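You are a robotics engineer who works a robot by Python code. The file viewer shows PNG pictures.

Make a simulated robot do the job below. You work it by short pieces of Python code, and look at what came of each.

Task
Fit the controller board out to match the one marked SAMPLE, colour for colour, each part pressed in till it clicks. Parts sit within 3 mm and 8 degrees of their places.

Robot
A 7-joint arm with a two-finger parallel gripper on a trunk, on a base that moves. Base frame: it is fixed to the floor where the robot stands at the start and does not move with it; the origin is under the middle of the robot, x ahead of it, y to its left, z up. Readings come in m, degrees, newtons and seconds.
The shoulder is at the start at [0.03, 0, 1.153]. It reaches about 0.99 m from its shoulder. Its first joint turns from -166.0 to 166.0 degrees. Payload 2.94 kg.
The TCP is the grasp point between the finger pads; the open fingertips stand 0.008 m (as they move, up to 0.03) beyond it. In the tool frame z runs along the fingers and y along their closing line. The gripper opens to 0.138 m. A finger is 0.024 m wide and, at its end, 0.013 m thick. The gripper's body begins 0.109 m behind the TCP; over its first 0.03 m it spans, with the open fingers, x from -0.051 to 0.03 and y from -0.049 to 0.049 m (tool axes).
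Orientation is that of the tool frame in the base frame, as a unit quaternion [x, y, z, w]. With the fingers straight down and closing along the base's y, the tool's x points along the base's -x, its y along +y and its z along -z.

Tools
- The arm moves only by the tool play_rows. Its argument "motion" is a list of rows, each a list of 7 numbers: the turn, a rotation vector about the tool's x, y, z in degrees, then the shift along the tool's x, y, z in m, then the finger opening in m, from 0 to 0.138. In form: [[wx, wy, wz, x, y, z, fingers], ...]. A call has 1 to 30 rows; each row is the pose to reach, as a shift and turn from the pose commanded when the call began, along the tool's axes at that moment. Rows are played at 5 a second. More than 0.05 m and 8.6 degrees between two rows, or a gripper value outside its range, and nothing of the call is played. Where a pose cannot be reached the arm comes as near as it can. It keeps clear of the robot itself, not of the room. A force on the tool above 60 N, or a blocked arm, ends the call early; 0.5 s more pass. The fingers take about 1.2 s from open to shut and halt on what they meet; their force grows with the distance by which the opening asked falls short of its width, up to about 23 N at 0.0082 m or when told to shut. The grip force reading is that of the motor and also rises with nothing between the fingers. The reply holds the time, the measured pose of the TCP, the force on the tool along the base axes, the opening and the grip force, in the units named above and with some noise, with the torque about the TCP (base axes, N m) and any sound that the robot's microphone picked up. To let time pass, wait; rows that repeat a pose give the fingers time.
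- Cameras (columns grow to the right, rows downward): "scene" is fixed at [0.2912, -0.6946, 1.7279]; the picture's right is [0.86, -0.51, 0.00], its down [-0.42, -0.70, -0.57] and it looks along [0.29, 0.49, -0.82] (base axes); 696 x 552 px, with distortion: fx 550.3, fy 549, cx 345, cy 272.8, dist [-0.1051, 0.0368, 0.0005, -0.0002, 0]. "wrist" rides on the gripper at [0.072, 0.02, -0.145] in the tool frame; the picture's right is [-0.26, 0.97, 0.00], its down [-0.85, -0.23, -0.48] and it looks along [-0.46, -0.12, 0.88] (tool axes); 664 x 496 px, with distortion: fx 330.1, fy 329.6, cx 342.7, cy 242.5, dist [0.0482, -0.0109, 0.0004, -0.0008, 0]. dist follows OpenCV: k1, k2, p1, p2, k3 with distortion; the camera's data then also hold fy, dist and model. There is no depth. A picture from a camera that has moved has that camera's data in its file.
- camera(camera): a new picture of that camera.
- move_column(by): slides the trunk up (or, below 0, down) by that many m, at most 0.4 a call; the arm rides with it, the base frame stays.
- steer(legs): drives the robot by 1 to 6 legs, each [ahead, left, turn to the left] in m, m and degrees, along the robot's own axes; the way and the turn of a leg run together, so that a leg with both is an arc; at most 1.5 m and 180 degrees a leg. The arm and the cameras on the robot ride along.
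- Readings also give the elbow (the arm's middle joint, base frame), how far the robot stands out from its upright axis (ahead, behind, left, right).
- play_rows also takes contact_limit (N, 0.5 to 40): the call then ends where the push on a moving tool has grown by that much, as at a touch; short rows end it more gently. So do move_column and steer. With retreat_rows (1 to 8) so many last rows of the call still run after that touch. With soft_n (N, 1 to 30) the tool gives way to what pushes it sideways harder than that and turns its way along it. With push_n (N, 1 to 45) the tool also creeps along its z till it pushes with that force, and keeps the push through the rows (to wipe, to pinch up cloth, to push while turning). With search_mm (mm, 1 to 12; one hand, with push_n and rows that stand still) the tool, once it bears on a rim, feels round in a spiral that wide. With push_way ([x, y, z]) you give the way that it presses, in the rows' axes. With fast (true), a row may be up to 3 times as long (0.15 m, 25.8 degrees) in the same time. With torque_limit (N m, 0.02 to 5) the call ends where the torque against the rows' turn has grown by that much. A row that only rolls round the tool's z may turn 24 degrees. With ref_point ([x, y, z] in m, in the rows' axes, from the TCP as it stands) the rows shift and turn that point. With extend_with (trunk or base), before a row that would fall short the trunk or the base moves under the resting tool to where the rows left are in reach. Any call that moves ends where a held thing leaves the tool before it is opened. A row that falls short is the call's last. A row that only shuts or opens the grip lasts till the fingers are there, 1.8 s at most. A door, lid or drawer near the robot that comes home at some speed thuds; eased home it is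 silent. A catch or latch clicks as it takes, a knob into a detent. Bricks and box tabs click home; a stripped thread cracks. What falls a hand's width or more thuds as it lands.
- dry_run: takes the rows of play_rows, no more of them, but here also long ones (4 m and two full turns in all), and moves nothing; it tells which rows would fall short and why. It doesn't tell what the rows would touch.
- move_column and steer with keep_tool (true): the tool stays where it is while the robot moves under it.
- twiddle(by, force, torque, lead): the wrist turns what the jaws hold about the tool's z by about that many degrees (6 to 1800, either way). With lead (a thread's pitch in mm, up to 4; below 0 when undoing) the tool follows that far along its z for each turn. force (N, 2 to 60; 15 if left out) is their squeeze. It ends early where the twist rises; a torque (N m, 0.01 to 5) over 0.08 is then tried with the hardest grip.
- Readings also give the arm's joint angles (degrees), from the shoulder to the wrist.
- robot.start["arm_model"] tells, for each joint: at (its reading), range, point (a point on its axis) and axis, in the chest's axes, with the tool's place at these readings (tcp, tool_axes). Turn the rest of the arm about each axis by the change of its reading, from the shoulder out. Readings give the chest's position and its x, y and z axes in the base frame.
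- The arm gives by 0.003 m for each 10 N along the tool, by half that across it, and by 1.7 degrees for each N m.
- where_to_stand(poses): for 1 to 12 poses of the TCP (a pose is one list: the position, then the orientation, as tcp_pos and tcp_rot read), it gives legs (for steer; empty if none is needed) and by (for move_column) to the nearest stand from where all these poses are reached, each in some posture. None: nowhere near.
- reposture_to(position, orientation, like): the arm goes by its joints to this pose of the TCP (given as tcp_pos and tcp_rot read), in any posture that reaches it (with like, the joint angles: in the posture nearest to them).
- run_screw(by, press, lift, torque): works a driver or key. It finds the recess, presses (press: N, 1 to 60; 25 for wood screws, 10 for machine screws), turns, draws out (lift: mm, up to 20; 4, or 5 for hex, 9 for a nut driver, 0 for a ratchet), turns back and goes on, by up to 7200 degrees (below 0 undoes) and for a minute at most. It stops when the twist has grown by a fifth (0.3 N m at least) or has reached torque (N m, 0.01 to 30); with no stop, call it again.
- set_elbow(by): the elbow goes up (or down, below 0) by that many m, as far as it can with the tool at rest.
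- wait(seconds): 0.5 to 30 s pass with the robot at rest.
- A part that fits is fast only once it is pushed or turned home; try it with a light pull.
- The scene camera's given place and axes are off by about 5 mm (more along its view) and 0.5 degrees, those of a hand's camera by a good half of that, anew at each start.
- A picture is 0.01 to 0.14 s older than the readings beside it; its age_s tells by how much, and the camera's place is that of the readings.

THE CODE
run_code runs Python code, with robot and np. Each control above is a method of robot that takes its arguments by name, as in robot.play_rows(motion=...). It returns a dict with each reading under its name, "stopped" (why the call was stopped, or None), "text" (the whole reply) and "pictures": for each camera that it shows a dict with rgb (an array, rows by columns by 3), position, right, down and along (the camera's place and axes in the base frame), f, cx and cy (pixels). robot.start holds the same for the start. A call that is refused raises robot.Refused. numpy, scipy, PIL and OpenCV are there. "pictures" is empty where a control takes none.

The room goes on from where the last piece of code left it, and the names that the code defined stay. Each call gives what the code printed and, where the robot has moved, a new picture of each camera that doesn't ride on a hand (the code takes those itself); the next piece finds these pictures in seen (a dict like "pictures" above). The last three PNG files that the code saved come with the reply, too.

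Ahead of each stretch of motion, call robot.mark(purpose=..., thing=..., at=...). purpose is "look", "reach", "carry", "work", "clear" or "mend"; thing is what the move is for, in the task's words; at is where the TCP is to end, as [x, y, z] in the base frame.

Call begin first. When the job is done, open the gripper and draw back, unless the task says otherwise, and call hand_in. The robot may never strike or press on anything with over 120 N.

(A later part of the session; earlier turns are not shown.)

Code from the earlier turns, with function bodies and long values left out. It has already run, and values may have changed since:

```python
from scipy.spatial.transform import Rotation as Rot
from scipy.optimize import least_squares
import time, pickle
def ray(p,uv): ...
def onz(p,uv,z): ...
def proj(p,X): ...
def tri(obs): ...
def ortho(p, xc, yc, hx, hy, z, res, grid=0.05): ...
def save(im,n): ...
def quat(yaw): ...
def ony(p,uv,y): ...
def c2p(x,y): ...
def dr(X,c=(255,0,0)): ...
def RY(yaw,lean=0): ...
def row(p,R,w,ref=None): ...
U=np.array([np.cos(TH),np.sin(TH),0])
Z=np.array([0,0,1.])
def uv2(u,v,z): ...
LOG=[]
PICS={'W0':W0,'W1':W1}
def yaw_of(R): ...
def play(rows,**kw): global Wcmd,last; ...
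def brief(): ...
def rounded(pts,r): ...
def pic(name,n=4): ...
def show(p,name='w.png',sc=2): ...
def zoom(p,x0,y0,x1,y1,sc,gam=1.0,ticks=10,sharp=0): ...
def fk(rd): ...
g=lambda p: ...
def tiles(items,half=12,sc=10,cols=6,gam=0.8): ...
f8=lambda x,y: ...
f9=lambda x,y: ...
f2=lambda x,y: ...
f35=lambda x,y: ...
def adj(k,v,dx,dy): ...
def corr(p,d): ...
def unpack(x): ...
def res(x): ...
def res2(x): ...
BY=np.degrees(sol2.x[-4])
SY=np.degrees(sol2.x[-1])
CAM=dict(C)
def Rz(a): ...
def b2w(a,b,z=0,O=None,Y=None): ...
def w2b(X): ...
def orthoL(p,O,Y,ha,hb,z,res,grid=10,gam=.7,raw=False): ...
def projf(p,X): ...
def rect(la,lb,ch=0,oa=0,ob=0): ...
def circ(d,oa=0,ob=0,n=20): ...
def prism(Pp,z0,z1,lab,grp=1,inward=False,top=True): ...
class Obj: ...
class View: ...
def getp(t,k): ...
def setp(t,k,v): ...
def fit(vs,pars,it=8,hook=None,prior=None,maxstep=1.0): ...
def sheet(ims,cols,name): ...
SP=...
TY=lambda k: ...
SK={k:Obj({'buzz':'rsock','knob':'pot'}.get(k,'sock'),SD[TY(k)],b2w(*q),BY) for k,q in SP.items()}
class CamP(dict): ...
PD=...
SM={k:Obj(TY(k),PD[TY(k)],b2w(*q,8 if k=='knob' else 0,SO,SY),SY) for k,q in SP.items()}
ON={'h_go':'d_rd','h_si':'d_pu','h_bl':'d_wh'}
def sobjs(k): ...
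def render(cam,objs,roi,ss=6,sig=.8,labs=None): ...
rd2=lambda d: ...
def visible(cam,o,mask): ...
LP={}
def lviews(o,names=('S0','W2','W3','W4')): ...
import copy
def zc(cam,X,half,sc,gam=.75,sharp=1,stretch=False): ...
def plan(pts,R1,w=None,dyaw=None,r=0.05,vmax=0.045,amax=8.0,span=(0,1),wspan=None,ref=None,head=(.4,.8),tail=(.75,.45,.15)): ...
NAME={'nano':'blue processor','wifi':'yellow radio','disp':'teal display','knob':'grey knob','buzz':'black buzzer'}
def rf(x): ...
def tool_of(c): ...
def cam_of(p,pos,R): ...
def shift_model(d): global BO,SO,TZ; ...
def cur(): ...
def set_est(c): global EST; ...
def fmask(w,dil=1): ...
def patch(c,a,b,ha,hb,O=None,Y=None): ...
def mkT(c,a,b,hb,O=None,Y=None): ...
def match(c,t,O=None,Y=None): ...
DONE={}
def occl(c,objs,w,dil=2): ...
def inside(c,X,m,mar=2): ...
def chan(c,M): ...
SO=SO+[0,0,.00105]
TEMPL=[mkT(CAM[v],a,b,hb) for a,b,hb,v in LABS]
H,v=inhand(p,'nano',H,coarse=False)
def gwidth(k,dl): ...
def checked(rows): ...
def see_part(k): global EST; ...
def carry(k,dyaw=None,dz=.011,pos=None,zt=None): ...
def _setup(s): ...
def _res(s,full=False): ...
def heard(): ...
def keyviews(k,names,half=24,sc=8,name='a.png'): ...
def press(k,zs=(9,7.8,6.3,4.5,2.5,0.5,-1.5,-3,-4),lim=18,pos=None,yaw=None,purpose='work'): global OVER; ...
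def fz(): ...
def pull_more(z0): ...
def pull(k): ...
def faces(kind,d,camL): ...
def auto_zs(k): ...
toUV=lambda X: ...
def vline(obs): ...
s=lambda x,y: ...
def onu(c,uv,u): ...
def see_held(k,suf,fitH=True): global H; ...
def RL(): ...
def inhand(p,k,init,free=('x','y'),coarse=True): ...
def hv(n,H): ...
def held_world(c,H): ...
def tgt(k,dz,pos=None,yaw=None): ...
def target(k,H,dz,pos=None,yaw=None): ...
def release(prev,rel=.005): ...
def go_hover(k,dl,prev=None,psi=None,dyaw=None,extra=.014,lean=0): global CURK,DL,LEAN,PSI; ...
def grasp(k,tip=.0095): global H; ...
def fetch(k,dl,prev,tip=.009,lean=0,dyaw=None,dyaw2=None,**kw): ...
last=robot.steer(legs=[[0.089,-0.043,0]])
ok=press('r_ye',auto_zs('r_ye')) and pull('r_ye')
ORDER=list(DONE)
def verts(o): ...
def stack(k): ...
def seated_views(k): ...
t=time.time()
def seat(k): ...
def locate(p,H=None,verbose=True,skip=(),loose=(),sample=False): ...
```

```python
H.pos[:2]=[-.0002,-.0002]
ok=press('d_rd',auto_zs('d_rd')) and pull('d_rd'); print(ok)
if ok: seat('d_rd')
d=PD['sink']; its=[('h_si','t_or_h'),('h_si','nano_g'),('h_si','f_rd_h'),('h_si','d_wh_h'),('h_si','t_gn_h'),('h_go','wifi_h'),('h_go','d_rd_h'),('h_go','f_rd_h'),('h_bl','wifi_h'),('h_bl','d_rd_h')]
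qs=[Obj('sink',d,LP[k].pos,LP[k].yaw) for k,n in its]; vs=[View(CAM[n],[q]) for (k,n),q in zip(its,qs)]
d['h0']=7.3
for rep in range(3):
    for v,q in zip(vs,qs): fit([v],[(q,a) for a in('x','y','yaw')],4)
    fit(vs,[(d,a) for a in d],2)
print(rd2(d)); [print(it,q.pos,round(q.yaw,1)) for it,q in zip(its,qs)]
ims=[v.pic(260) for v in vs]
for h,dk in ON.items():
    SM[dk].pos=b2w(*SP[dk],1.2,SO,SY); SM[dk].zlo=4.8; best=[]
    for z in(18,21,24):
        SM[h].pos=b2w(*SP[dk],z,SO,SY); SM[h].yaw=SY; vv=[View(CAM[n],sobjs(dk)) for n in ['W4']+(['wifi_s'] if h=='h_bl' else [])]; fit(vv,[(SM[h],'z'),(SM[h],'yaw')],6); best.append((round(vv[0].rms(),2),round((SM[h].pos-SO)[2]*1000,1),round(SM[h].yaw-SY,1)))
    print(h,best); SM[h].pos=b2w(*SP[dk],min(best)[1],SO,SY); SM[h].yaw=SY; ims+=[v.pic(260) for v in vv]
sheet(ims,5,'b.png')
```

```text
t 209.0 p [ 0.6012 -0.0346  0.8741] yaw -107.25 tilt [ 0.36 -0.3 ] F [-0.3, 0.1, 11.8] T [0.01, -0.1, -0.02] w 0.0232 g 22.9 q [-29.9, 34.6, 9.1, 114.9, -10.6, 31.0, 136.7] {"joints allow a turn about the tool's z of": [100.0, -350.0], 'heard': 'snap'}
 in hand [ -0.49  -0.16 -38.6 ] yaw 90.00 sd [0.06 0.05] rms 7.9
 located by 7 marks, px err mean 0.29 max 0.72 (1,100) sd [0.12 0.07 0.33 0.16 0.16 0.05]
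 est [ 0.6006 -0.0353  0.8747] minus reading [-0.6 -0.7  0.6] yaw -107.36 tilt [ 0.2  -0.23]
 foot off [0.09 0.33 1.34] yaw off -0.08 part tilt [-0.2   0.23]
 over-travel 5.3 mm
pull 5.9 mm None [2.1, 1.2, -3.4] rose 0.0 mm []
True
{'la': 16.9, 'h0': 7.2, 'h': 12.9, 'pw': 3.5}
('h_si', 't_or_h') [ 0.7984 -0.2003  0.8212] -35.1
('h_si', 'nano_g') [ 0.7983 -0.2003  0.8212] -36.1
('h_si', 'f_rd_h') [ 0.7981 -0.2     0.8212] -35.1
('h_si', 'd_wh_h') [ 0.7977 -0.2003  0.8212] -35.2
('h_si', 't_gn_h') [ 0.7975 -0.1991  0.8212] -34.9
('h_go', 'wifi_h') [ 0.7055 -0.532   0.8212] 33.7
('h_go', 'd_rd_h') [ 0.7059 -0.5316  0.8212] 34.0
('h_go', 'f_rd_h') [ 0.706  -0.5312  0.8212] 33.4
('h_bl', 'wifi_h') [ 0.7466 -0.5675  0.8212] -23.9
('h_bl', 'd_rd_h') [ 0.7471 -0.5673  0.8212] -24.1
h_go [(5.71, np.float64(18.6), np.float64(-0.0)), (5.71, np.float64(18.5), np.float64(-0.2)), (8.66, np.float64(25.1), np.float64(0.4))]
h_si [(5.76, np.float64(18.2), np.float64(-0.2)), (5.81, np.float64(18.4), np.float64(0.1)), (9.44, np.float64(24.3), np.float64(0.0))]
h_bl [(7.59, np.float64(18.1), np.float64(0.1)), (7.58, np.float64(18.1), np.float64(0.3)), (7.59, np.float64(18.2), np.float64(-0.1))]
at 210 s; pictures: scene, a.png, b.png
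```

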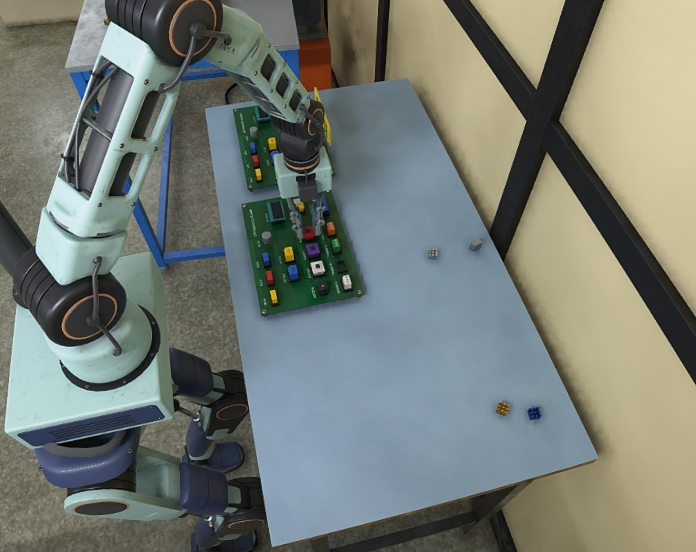

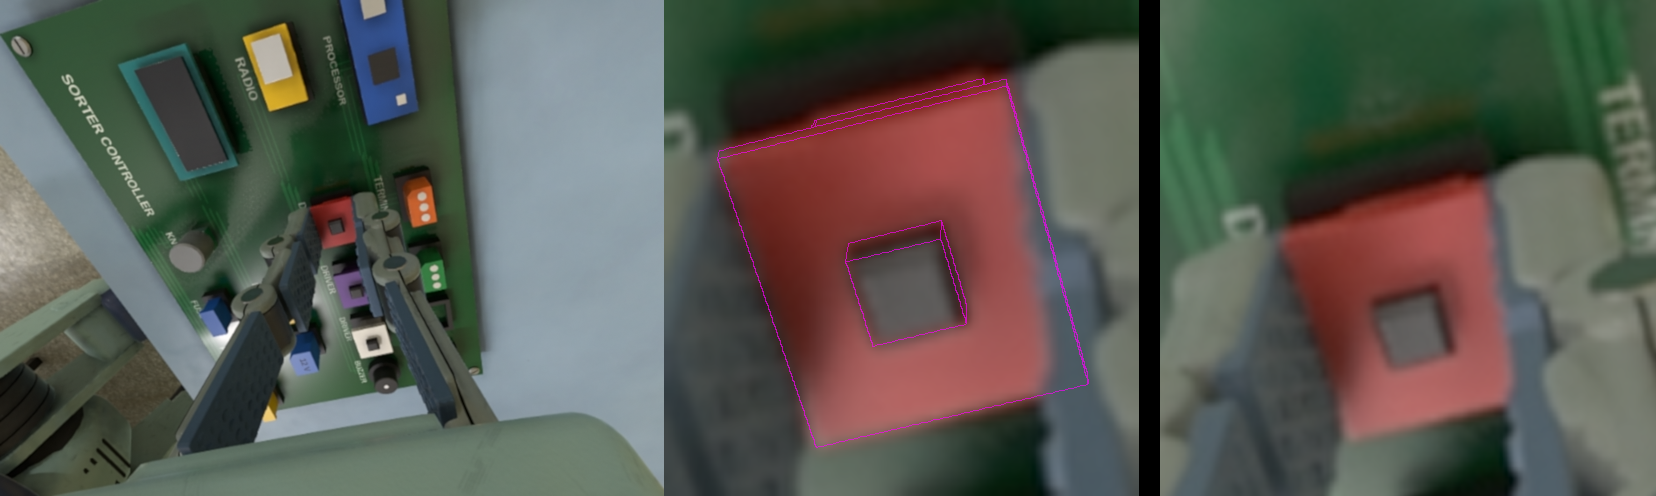

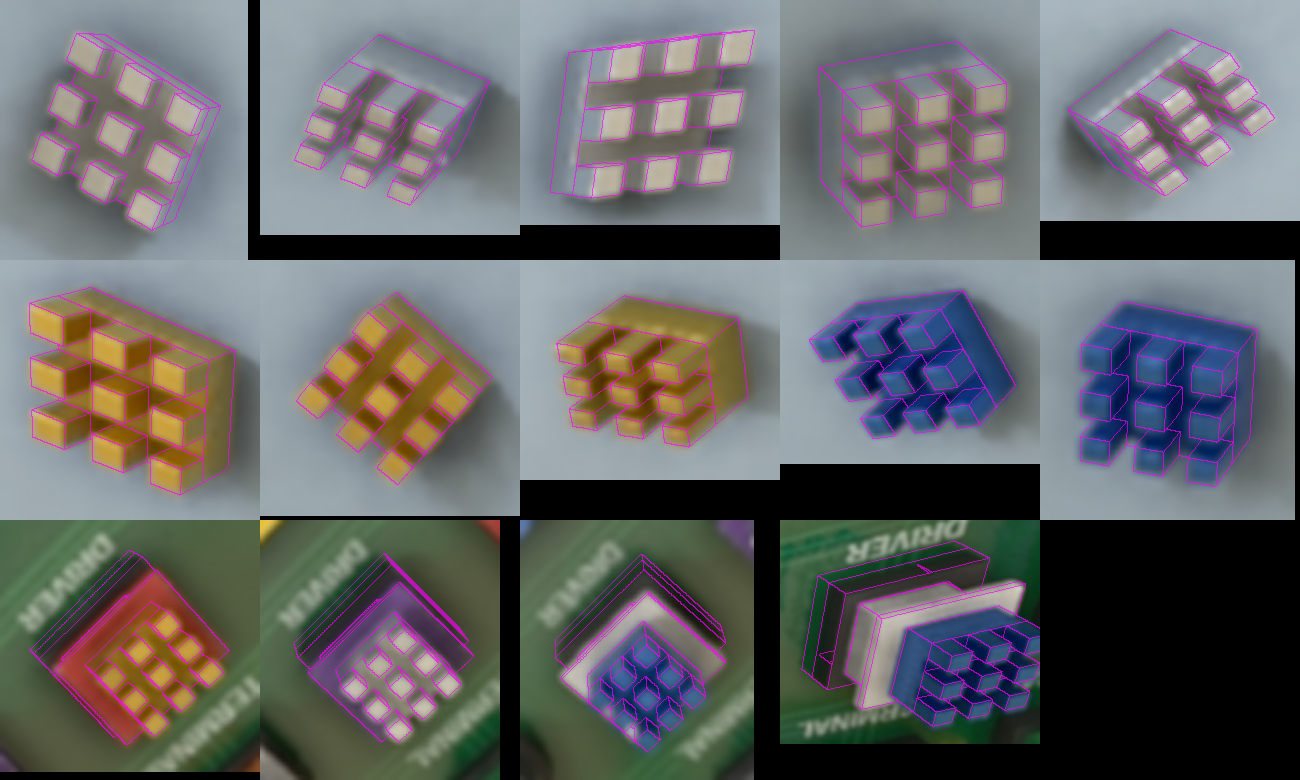

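```python
LP['h_go'].pos[:2]=[.7058,-.5316]; LP['h_go'].yaw=33.8-90; LP['h_bl'].pos[:2]=[.7469,-.5674]; LP['h_bl'].yaw=-24
def spos(h): return SK[ON[h]].pos
fetch('h_si',0,'d_rd',tip=.004,dz=.028,pos=spos('h_si'))
```

```text
t 213.4 p [ 0.8005 -0.197   0.8752] yaw -34.80 tilt [0.07 0.22] F [0.1, 0.2, 0.7] T [0.01, 0.03, 0.02] w 0.0311 g 0.0 q [-1.6, 56.9, 24.9, 73.0, -25.0, 55.4, 48.6] {"joints allow a turn about the tool's z of": [170.0, -240.0]}
 est [ 0.8006 -0.1974  0.8752] minus reading [ 0.1 -0.4  0. ] yaw -34.80 tilt [0.07 0.22]
 part yaw -35.2 -> -35.4, rms 6.2 (half-turned 6.2), off [ -2.4  -2.6 -54. ]
t 214.8 p [ 0.7972 -0.2017  0.8552] yaw -35.38 tilt [-0.18 -0.18] F [0.0, 0.0, 0.8] T [0.03, -0.04, 0.02] w 0.0174 g 22.6 q [-1.9, 58.4, 23.7, 73.5, -25.5, 53.5, 49.3] {"joints allow a turn about the tool's z of": [170.0, -240.0]}
 in hand [  0.03  -0.13 -33.85] yaw 0.00 sd [0.05 0.05] rms 7.9
t 217.4 p [ 0.5864 -0.0774  0.8953] yaw -17.49 tilt [-0.11  0.02] F [0.1, 0.5, -0.4] T [0.01, -0.03, -0.01] w 0.0174 g 22.9 q [-6.2, 32.4, 30.9, 120.4, -29.0, 34.5, 58.0] {"joints allow a turn about the tool's z of": [190.0, -260.0]}
 in hand [ -0.18  -0.06 -33.85] yaw 0.00 sd [0.04 0.05] rms 10.7
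 located by 19 marks, px err mean 0.19 max 0.70 (f_bl) sd [0.07 0.07 0.13 0.09 0.1  0.03]
 est [ 0.5864 -0.0784  0.8965] minus reading [-0.  -1.   1.2] yaw -17.65 tilt [-0.04 -0.01]
 foot off [-0.94  0.47 27.91] yaw off -0.37 part tilt [0.04 0.01]
at 217 s; pictures: scene, b.png, a.png
```

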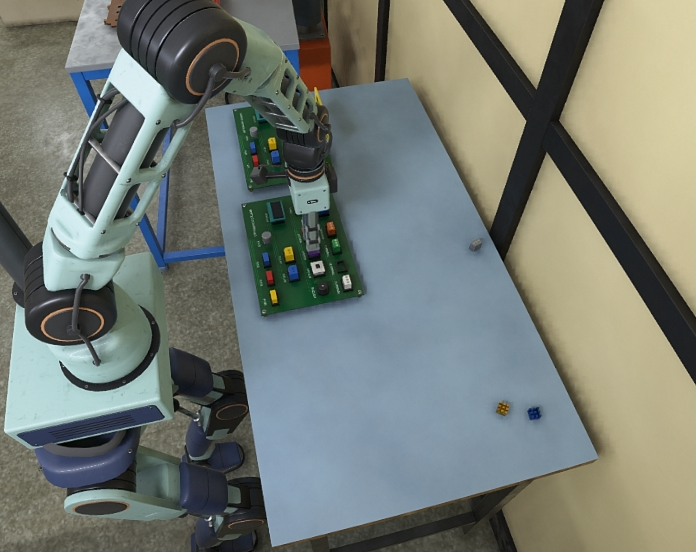

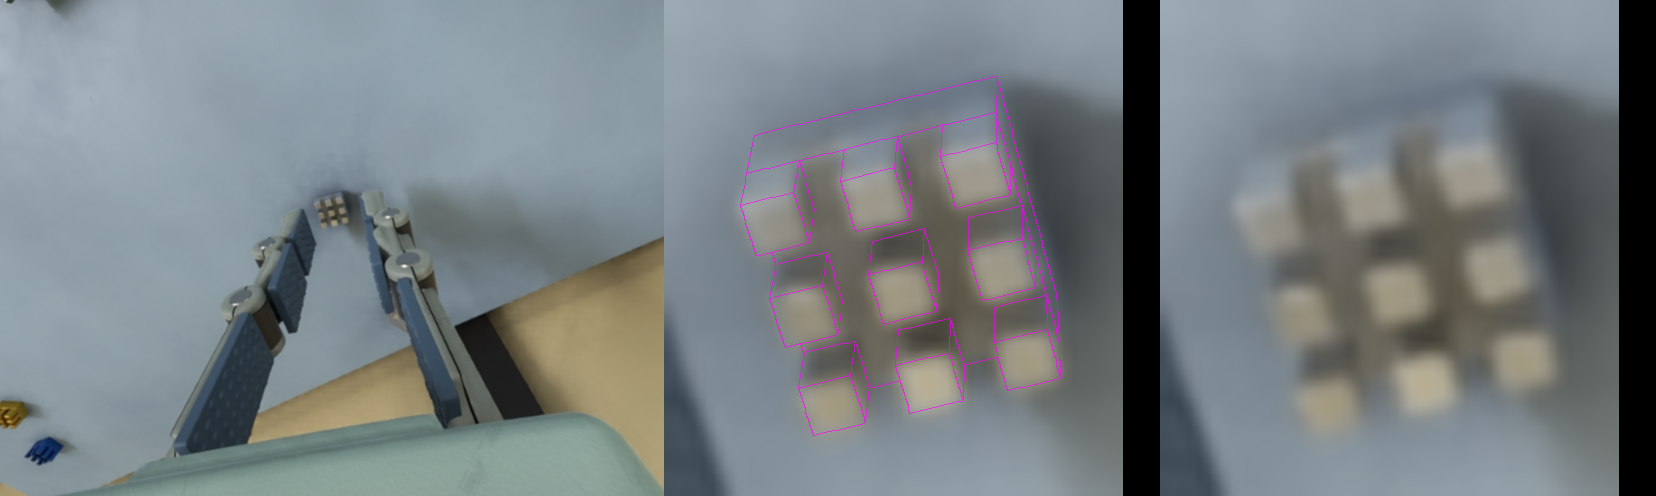

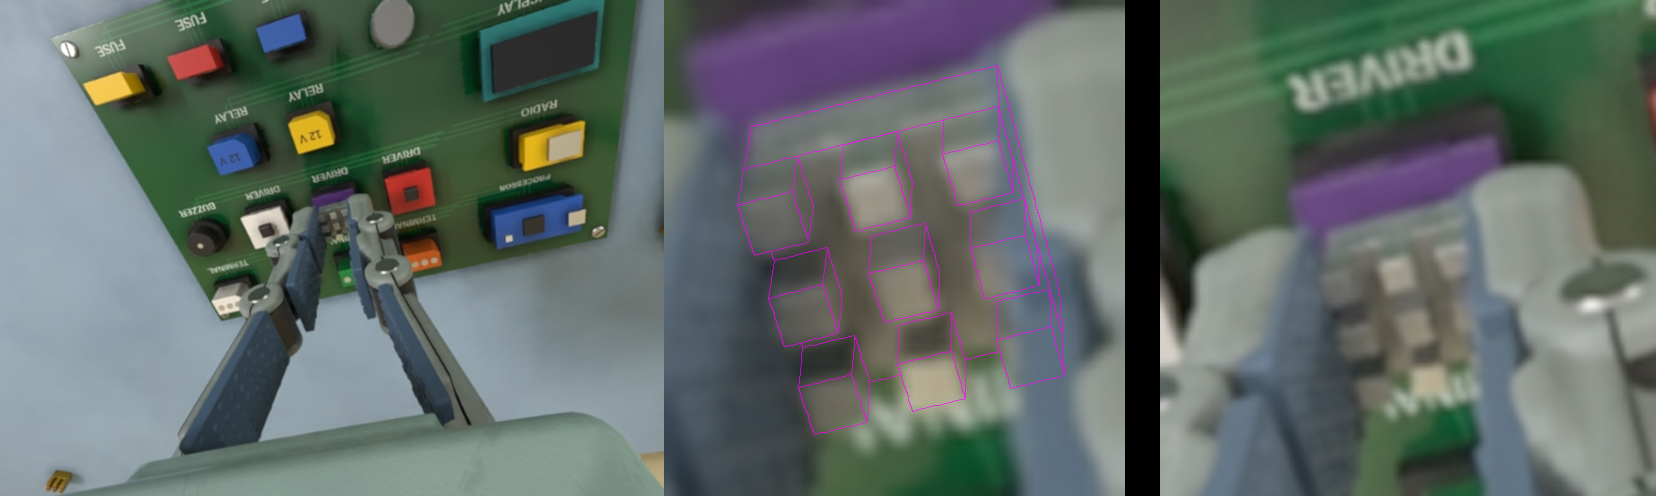

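```python
BIAS=np.array([.0001,0,0]); H.pos[:2]=[-.0001,-.00015]
def press_sink(h):
    z=(cur()[0][2]-tgt(h,0,spos(h))[0][2])*1000
    return press(h,tuple(np.linspace(z,23.6,4)[1:])+(22.2,20.7,19,17.2,15.5,14),pos=spos(h),yaw=DONE[ON[h]].yaw)
ok=press_sink('h_si') and pull('h_si'); print(ok)
```

```text
t 219.4 p [ 0.5867 -0.0786  0.8873] yaw -17.49 tilt [-0.24 -0.08] F [-4.1, -0.6, 9.9] T [-0.01, 0.05, -0.06] w 0.0174 g 23.0 q [-7.1, 33.8, 29.7, 120.1, -29.9, 33.6, 58.7] {"joints allow a turn about the tool's z of": [190.0, -260.0], 'heard': 'snap'}
 in hand [ -0.11  -0.08 -33.85] yaw 0.00 sd [0.04 0.05] rms 9.8
 located by 19 marks, px err mean 0.18 max 0.55 (f_bl) sd [0.05 0.06 0.12 0.09 0.09 0.03]
 est [ 0.5869 -0.079   0.8873] minus reading [ 0.2 -0.4  0. ] yaw -17.67 tilt [-0.12 -0.15]
 foot off [-0.21 -0.11 18.74] yaw off -0.38 part tilt [0.12 0.15]
 over-travel 4.7 mm
pull 5.2 mm None [-2.8, 0.4, 0.0] rose 0.2 mm ['heard: pop']
False
at 220 s; pictures: scene, a.png
```

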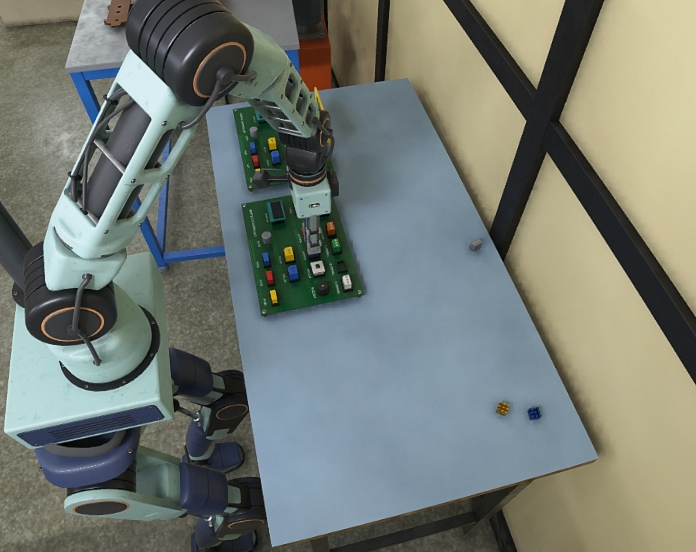

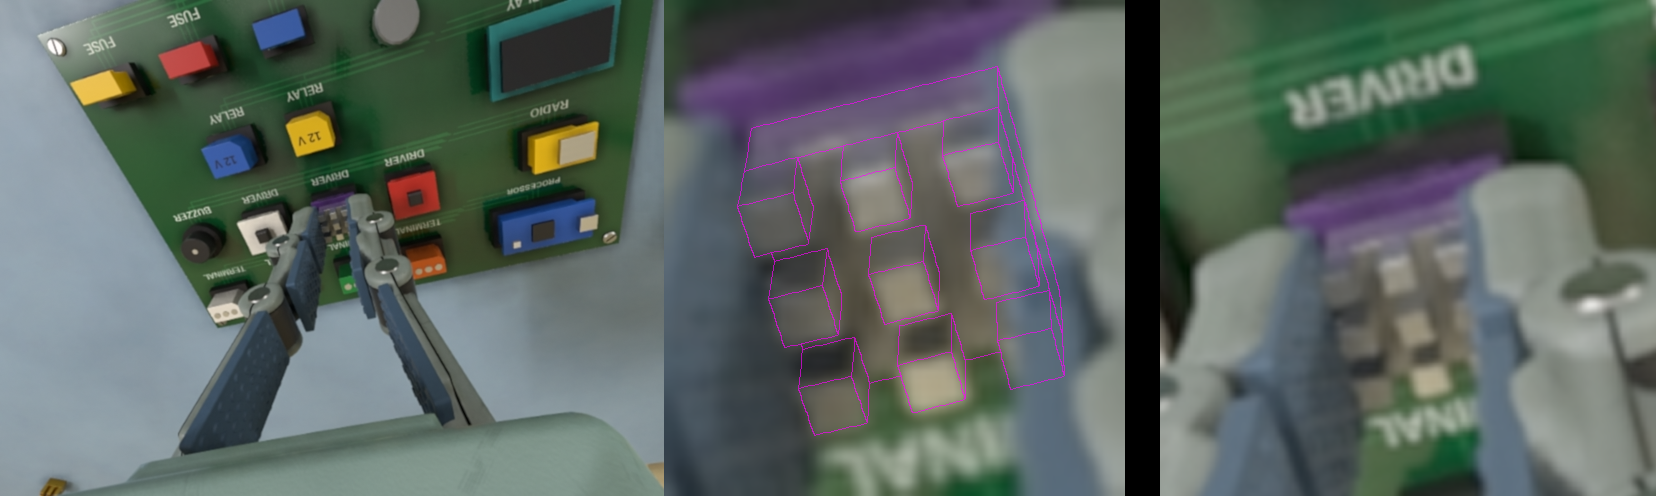

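```python
robot.mark(purpose='mend',thing=NAME['h_si'],at=list(tgt('h_si',.0185,spos('h_si'))[0]))
play([[0,0,0,0,0,-d,0] for d in(.002,.005,.0075,.008)]); brief(); see_held('h_si','_s2')
sheet([zoom(PICS[n],285,160,385,260,5,.7,0) for n in('h_si_s','h_si_p','h_si_s2')],3,'b.png')
```

```text
t 221.0 p [ 0.5883 -0.0784  0.8979] yaw -17.61 tilt [0. 0.] F [0.0, -0.1, 0.3] T [0.01, 0.02, -0.02] w 0.0174 g 23.2 q [-6.2, 32.5, 30.6, 120.1, -28.9, 34.5, 57.6] {"joints allow a turn about the tool's z of": [190.0, -260.0]}
 in hand [ -0.13  -0.08 -33.85] yaw 0.00 sd [0.04 0.05] rms 9.4
 located by 19 marks, px err mean 0.19 max 0.60 (f_bl) sd [0.07 0.07 0.13 0.09 0.1  0.03]
 est [ 0.5883 -0.08    0.8967] minus reading [-0.  -1.6 -1.2] yaw -17.62 tilt [ 0.07 -0.08]
 foot off [ 1.5  -0.53 28.1 ] yaw off -0.34 part tilt [-0.07  0.08]
at 221 s; pictures: scene, a.png, b.png
```

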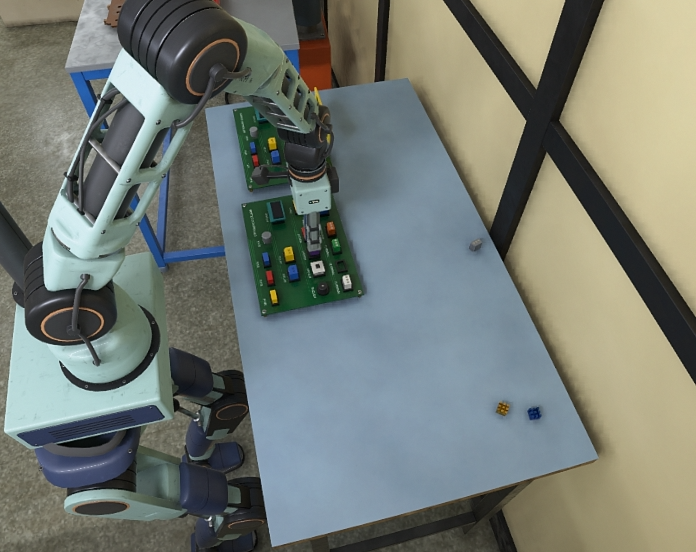

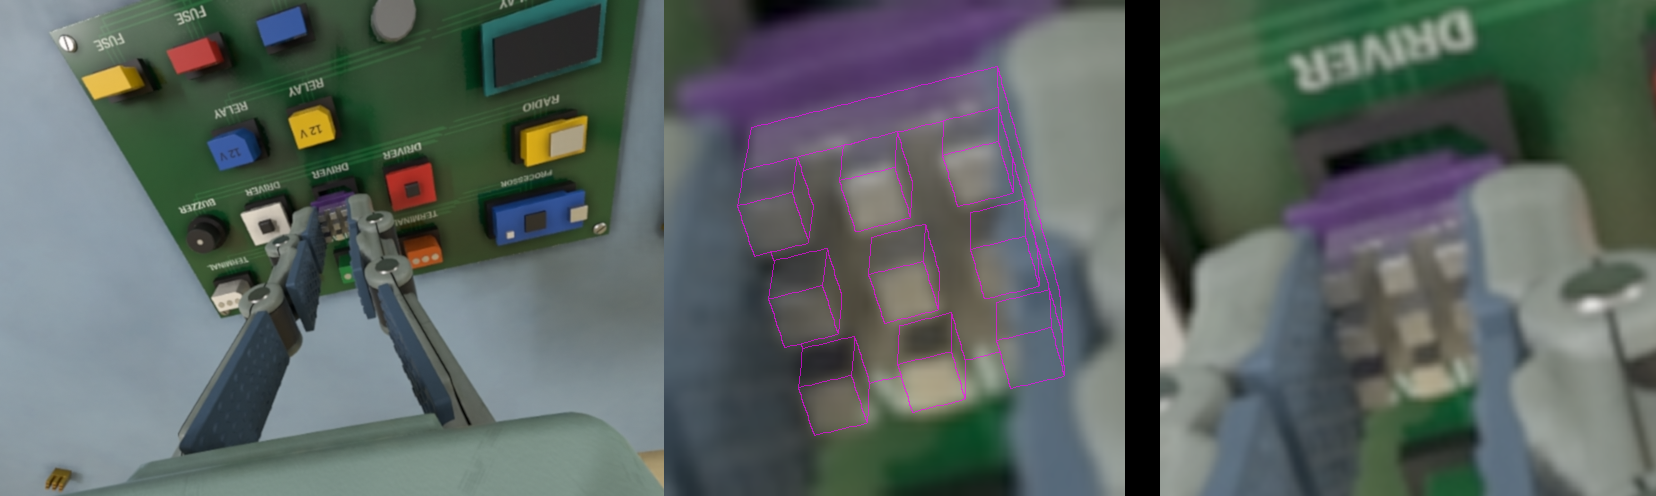

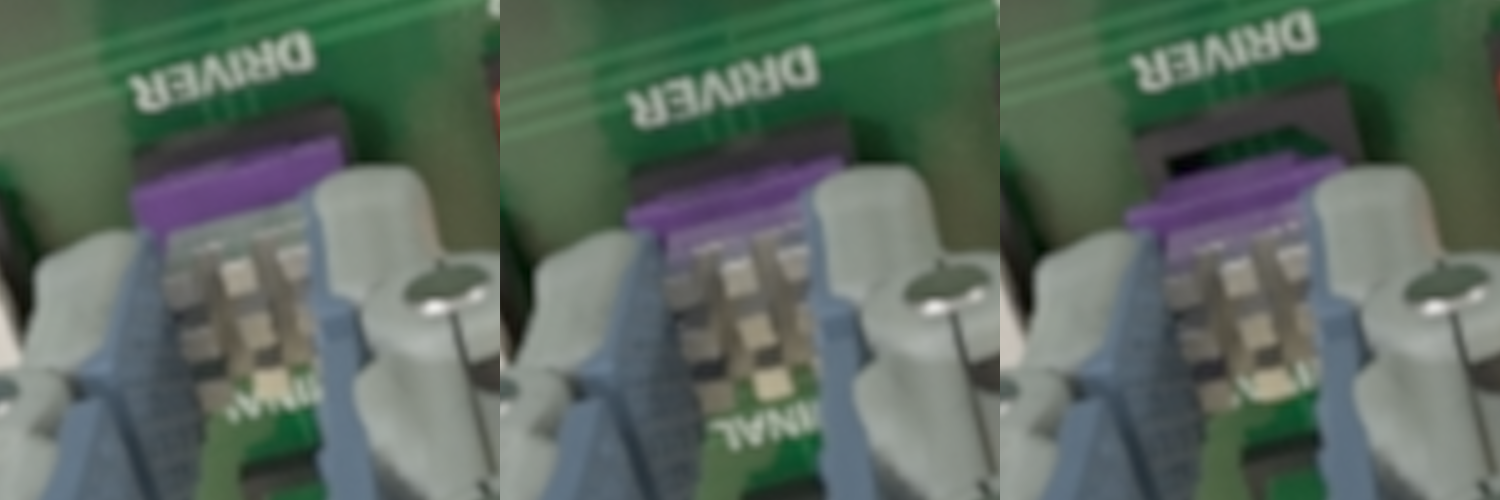

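```python
T,R=tgt('h_si',.0258,spos('h_si'),BY-.2)
play(plan([T],R,head=(1,),tail=(.5,.1))); brief(); see_held('h_si','_s3')
```

```text
t 221.7 p [ 0.5882 -0.0785  0.896 ] yaw -17.61 tilt [0.13 0.1 ] F [-0.6, 0.2, -0.3] T [0.01, -0.03, -0.04] w 0.0174 g 23.0 q [-6.5, 32.6, 30.4, 120.3, -29.0, 34.2, 57.9] {"joints allow a turn about the tool's z of": [190.0, -260.0]}
 in hand [ -0.11  -0.08 -33.85] yaw 0.00 sd [0.05 0.05] rms 9.9
 located by 19 marks, px err mean 0.16 max 0.56 (f_bl) sd [0.06 0.07 0.13 0.09 0.1  0.03]
 est [ 0.5872 -0.0785  0.8951] minus reading [-1.  -0.  -0.9] yaw -17.66 tilt [ 0.1  -0.04]
 foot off [ 0.07  0.55 26.54] yaw off -0.38 part tilt [-0.1   0.04]
at 222 s; pictures: scene, a.png
```

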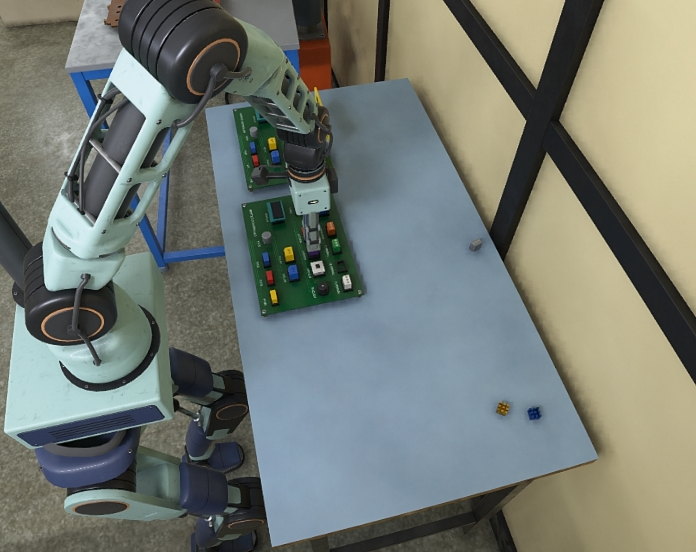

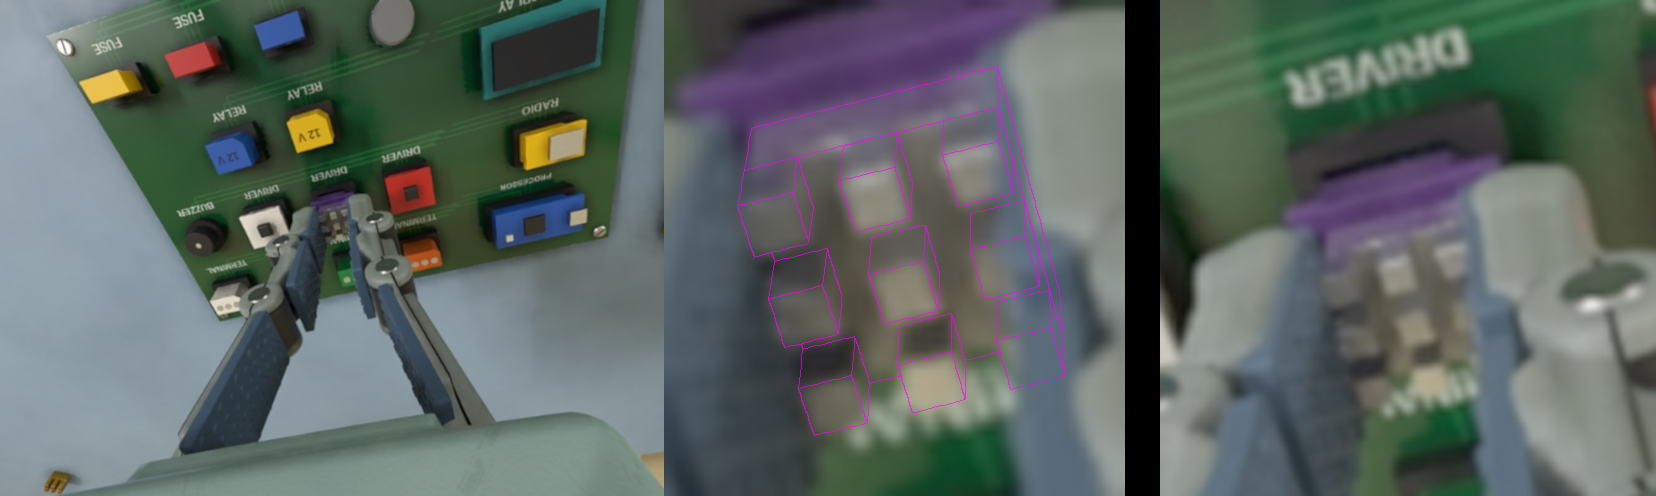

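```python
def gentle_pull():
    z0=last['tcp_pos'][2]
    for i in range(4):
        F=np.array(last.get('mean force') or last['force'])
        if F[2]<-0.8: break
        d=np.r_[F[:2]/4500,(F[2]+1.6)/3200]; r=list(Rot.from_quat(last['tcp_rot']).inv().apply(d))
        play([[0,0,0]+r+[0]]*3); print('ease',np.round(d*1000,2),last.get('mean force'),last['ft_torque'],'rose %.1f'%((last['tcp_pos'][2]-z0)*1000),heard())
        if heard() or last['tcp_pos'][2]-z0>.0005: return False
    return fz()<-0.8
ok=press('h_si',(25.8,24.5,23,21,19,17.2,15.7,14.5),pos=spos('h_si')-U*.0004,yaw=BY-.3); print(ok)
if ok: ok=gentle_pull(); print(ok)
```

```text
t 223.7 p [ 0.5867 -0.0787  0.8886] yaw -17.61 tilt [-0.1   0.13] F [-0.9, -0.9, 13.7] T [-0.05, 0.01, -0.01] w 0.0174 g 23.6 q [-7.0, 33.8, 29.7, 120.1, -29.5, 33.4, 58.2] {"joints allow a turn about the tool's z of": [190.0, -260.0], 'heard': 'snap'}
 in hand [ -0.05  -0.01 -33.85] yaw 0.00 sd [0.04 0.04] rms 9.7
 located by 19 marks, px err mean 0.18 max 0.61 (f_bl) sd [0.05 0.06 0.12 0.09 0.09 0.02]
 est [ 0.5868 -0.0791  0.8875] minus reading [ 0.1 -0.4 -1.1] yaw -17.65 tilt [-0.05  0.04]
 foot off [-0.23 -0.   18.92] yaw off -0.37 part tilt [ 0.05 -0.04]
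 over-travel 4.4 mm
True
ease [-0.2  -0.2   4.78] [-0.13, -0.06, 0.57] [-0.02, -0.05, 0.01] rose 0.0 []
ease [-0.03 -0.01  0.68] [-0.22, 0.11, -2.96] [0.01, -0.05, -0.04] rose 0.1 []
True
at 225 s; pictures: scene, a.png
```

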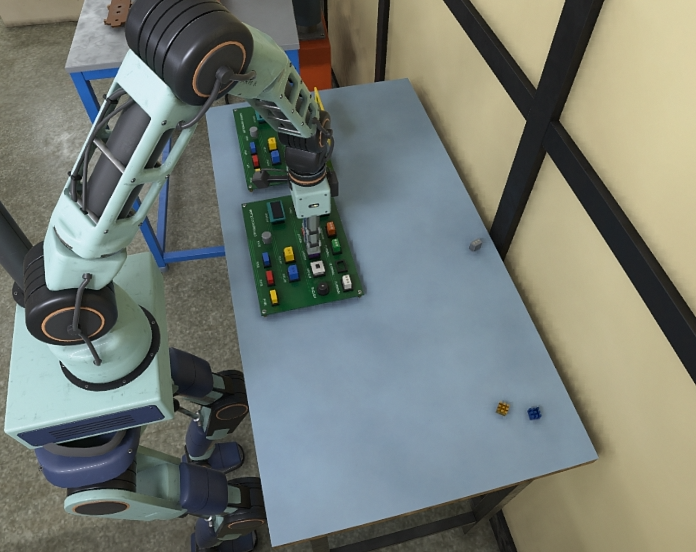

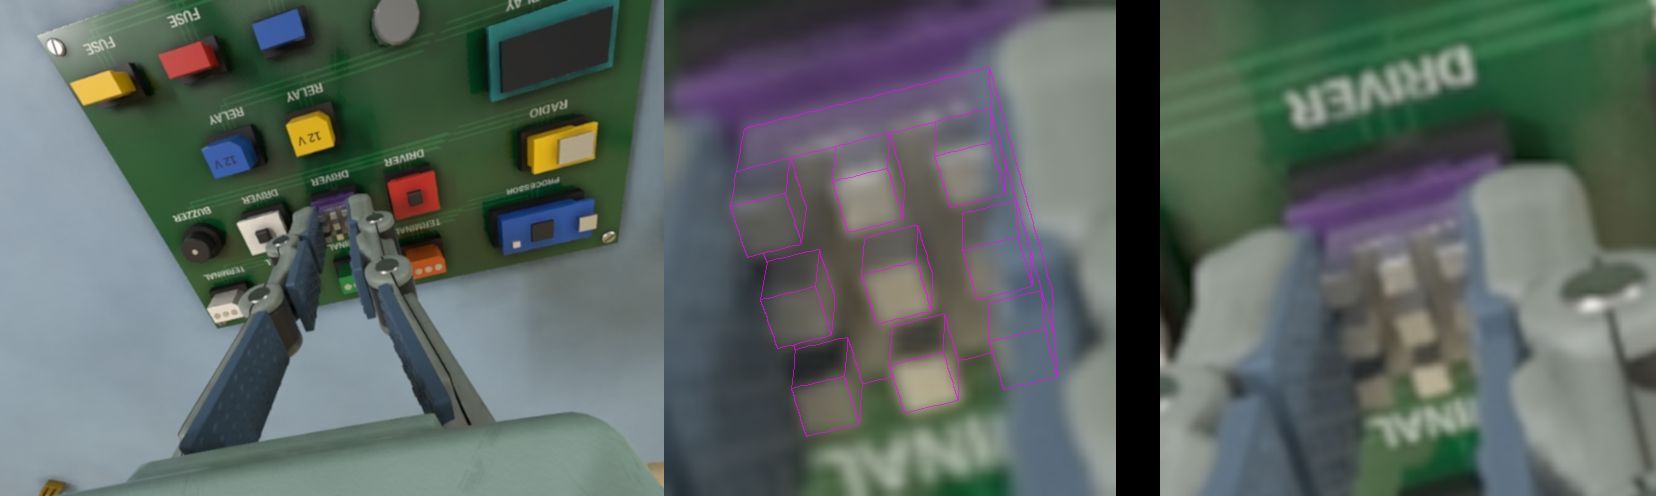

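```python
def seat_sink(h): DONE[h]=Obj('sink',PD['sink'],spos(h)+[0,0,.0183],BY)
def release(prev,rel=.005):
    p0,_=cur(); robot.mark(purpose='clear',thing=NAME[prev],at=list(p0)); play([[0,0,0,0,0,0,max(last['width']+rel,.0125)]]); print('released',last['width'],last['force'],heard())
print([(l['time'],l['heard']) for l in LOG if 'heard' in l])
seat_sink('h_si'); ZT=0.93; BIAS=np.array([.0002,0,0])
fetch('t_gy',-90,'h_si',tip=.0105,lean=9)
```

```text
[(20.4, 'snap'), (33.2, 'snap'), (44.0, 'snap'), (44.8, 'pop'), (47.4, 'snap'), (57.5, 'snap'), (70.0, 'snap'), (80.9, 'snap'), (93.2, 'snap'), (103.6, 'snap'), (115.5, 'snap'), (127.6, 'snap'), (141.6, 'snap'), (155.5, 'snap'), (168.8, 'snap'), (181.4, 'snap'), (195.7, 'snap'), (209.0, 'snap'), (219.4, 'snap'), (220.1, 'pop'), (223.7, 'snap')]
released 0.0224 [0.5, 0.1, 0.5] []
t 228.7 p [ 0.8821 -0.2278  0.8851] yaw 1.61 tilt [8.91 0.24] F [0.8, -0.3, -0.7] T [-0.01, 0.0, 0.0] w 0.0256 g 0.1 q [1.7, 64.6, 32.2, 59.0, -34.2, 55.5, 11.1] {"joints allow a turn about the tool's z of": [190.0, -190.0]}
 est [ 0.8818 -0.2269  0.8851] minus reading [-0.3  0.9  0. ] yaw 1.61 tilt [8.91 0.24]
 part yaw 91.5 -> 91.1, rms 3.2 (half-turned 4.8), off [  4.4  -2.4 -63.9]
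t 230.7 p [ 0.8817 -0.2317  0.8637] yaw 1.15 tilt [8.91 0.2 ] F [0.6, -0.4, 0.8] T [-0.01, -0.03, 0.01] w 0.0132 g 22.7 q [1.5, 66.5, 31.3, 58.7, -34.5, 53.7, 11.5] {"joints allow a turn about the tool's z of": [190.0, -190.0]}
 in hand [  4.06  -0.08 -41.17] yaw 90.00 sd [0.09 0.08] rms 3.9
t 234.6 p [ 0.6178 -0.1311  0.8843] yaw -107.29 tilt [-2.8  -8.72] F [-0.4, -1.1, 0.2] T [0.01, 0.03, -0.01] w 0.0132 g 23.2 q [-25.0, 34.7, 5.4, 112.4, -17.8, 39.0, 134.2] {"joints allow a turn about the tool's z of": [100.0, -340.0]}
 in hand [  4.1    0.04 -41.17] yaw 90.00 sd [0.03 0.04] rms 6.2
 located by 9 marks, px err mean 0.21 max 0.41 (r_ye) sd [0.15 0.08 0.36 0.16 0.13 0.06]
 est [ 0.617  -0.1321  0.8848] minus reading [-0.8 -1.   0.5] yaw -107.27 tilt [-2.82 -8.79]
 foot off [-2.54  0.07  8.91] yaw off -0.00 part tilt [0.16 0.23]
at 235 s; pictures: scene, b.png, a.png
```

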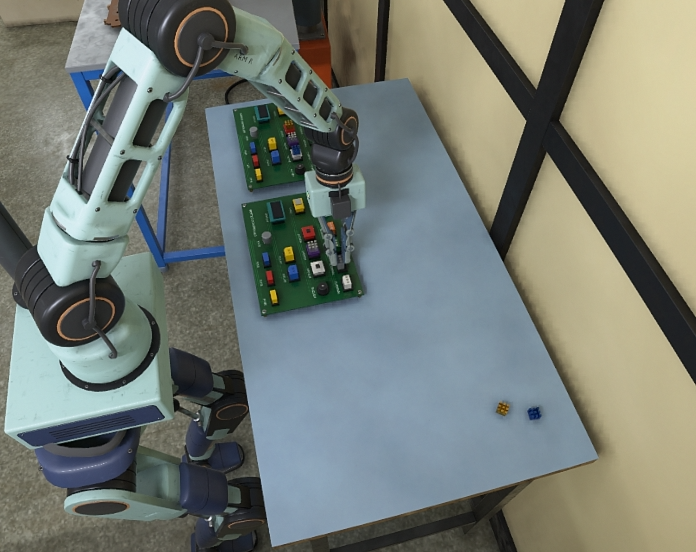

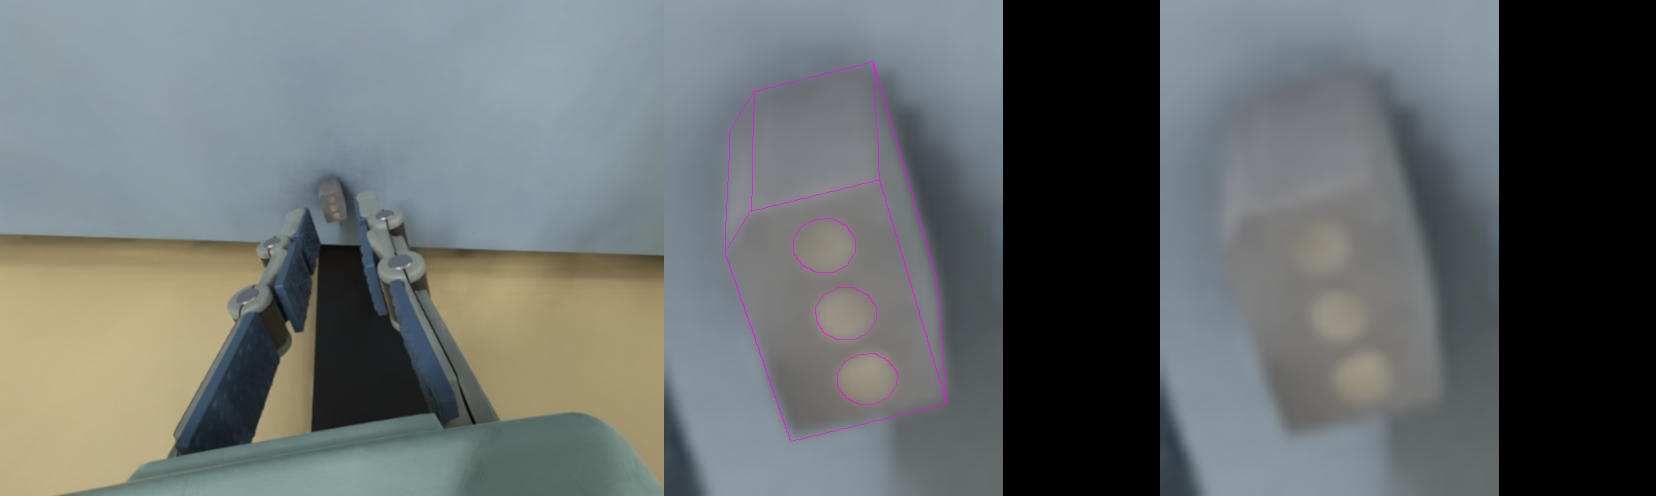

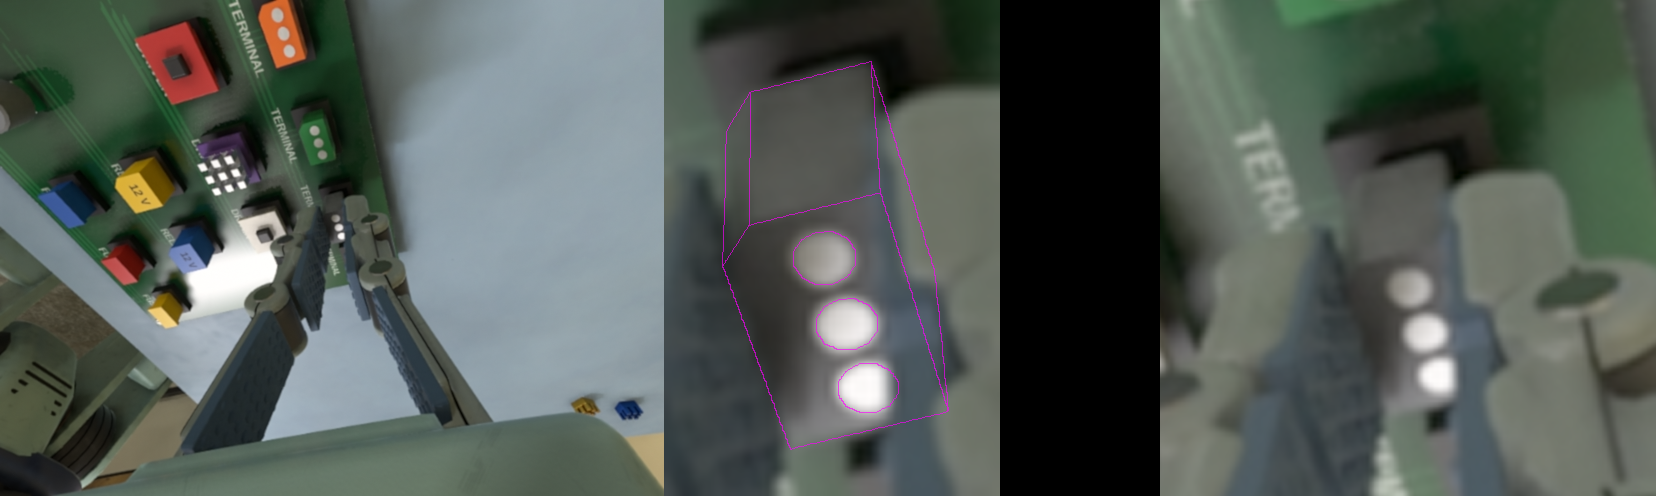

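```python
H.pos[2]=-.0418; H,v=inhand(PICS['t_gy_s'],'t_gy',H,coarse=False); BIAS=np.zeros(3); H.pos[1]=-.0001
ok=press('t_gy',(8.9,8.9,8.3,6.8,4.8,2.7,.6,-1.3,-2.6,-3.5)) and gentle_pull(); print(ok)
```

```text
in hand [  4.52  -0.02 -41.8 ] yaw 90.00 sd [0.03 0.04] rms 6.4
t 236.8 p [ 0.6206 -0.1316  0.8771] yaw -107.20 tilt [-2.65 -8.34] F [-3.5, 2.0, 11.1] T [-0.04, 0.15, -0.04] w 0.0132 g 23.1 q [-24.7, 36.0, 5.2, 111.8, -17.7, 38.1, 133.8] {"joints allow a turn about the tool's z of": [100.0, -340.0], 'heard': 'snap'}
 in hand [  4.51  -0.07 -41.8 ] yaw 90.00 sd [0.03 0.04] rms 6.3
 located by 10 marks, px err mean 0.22 max 0.41 (r_ye) sd [0.13 0.06 0.34 0.16 0.13 0.05]
 est [ 0.6196 -0.133   0.8774] minus reading [-1.  -1.4  0.3] yaw -107.27 tilt [-2.74 -8.46]
 foot off [ 0.03 -0.2   0.84] yaw off -0.00 part tilt [ 0.08 -0.1 ]
 over-travel 4.3 mm
ease [-0.78  0.44  3.97] [1.02, -0.02, 0.98] [-0.05, 0.0, 0.0] rose 0.0 []
ease [ 0.23 -0.    0.81] [2.22, 1.31, -2.63] [-0.06, -0.01, 0.01] rose 0.0 []
True
at 238 s; pictures: scene, a.png
```

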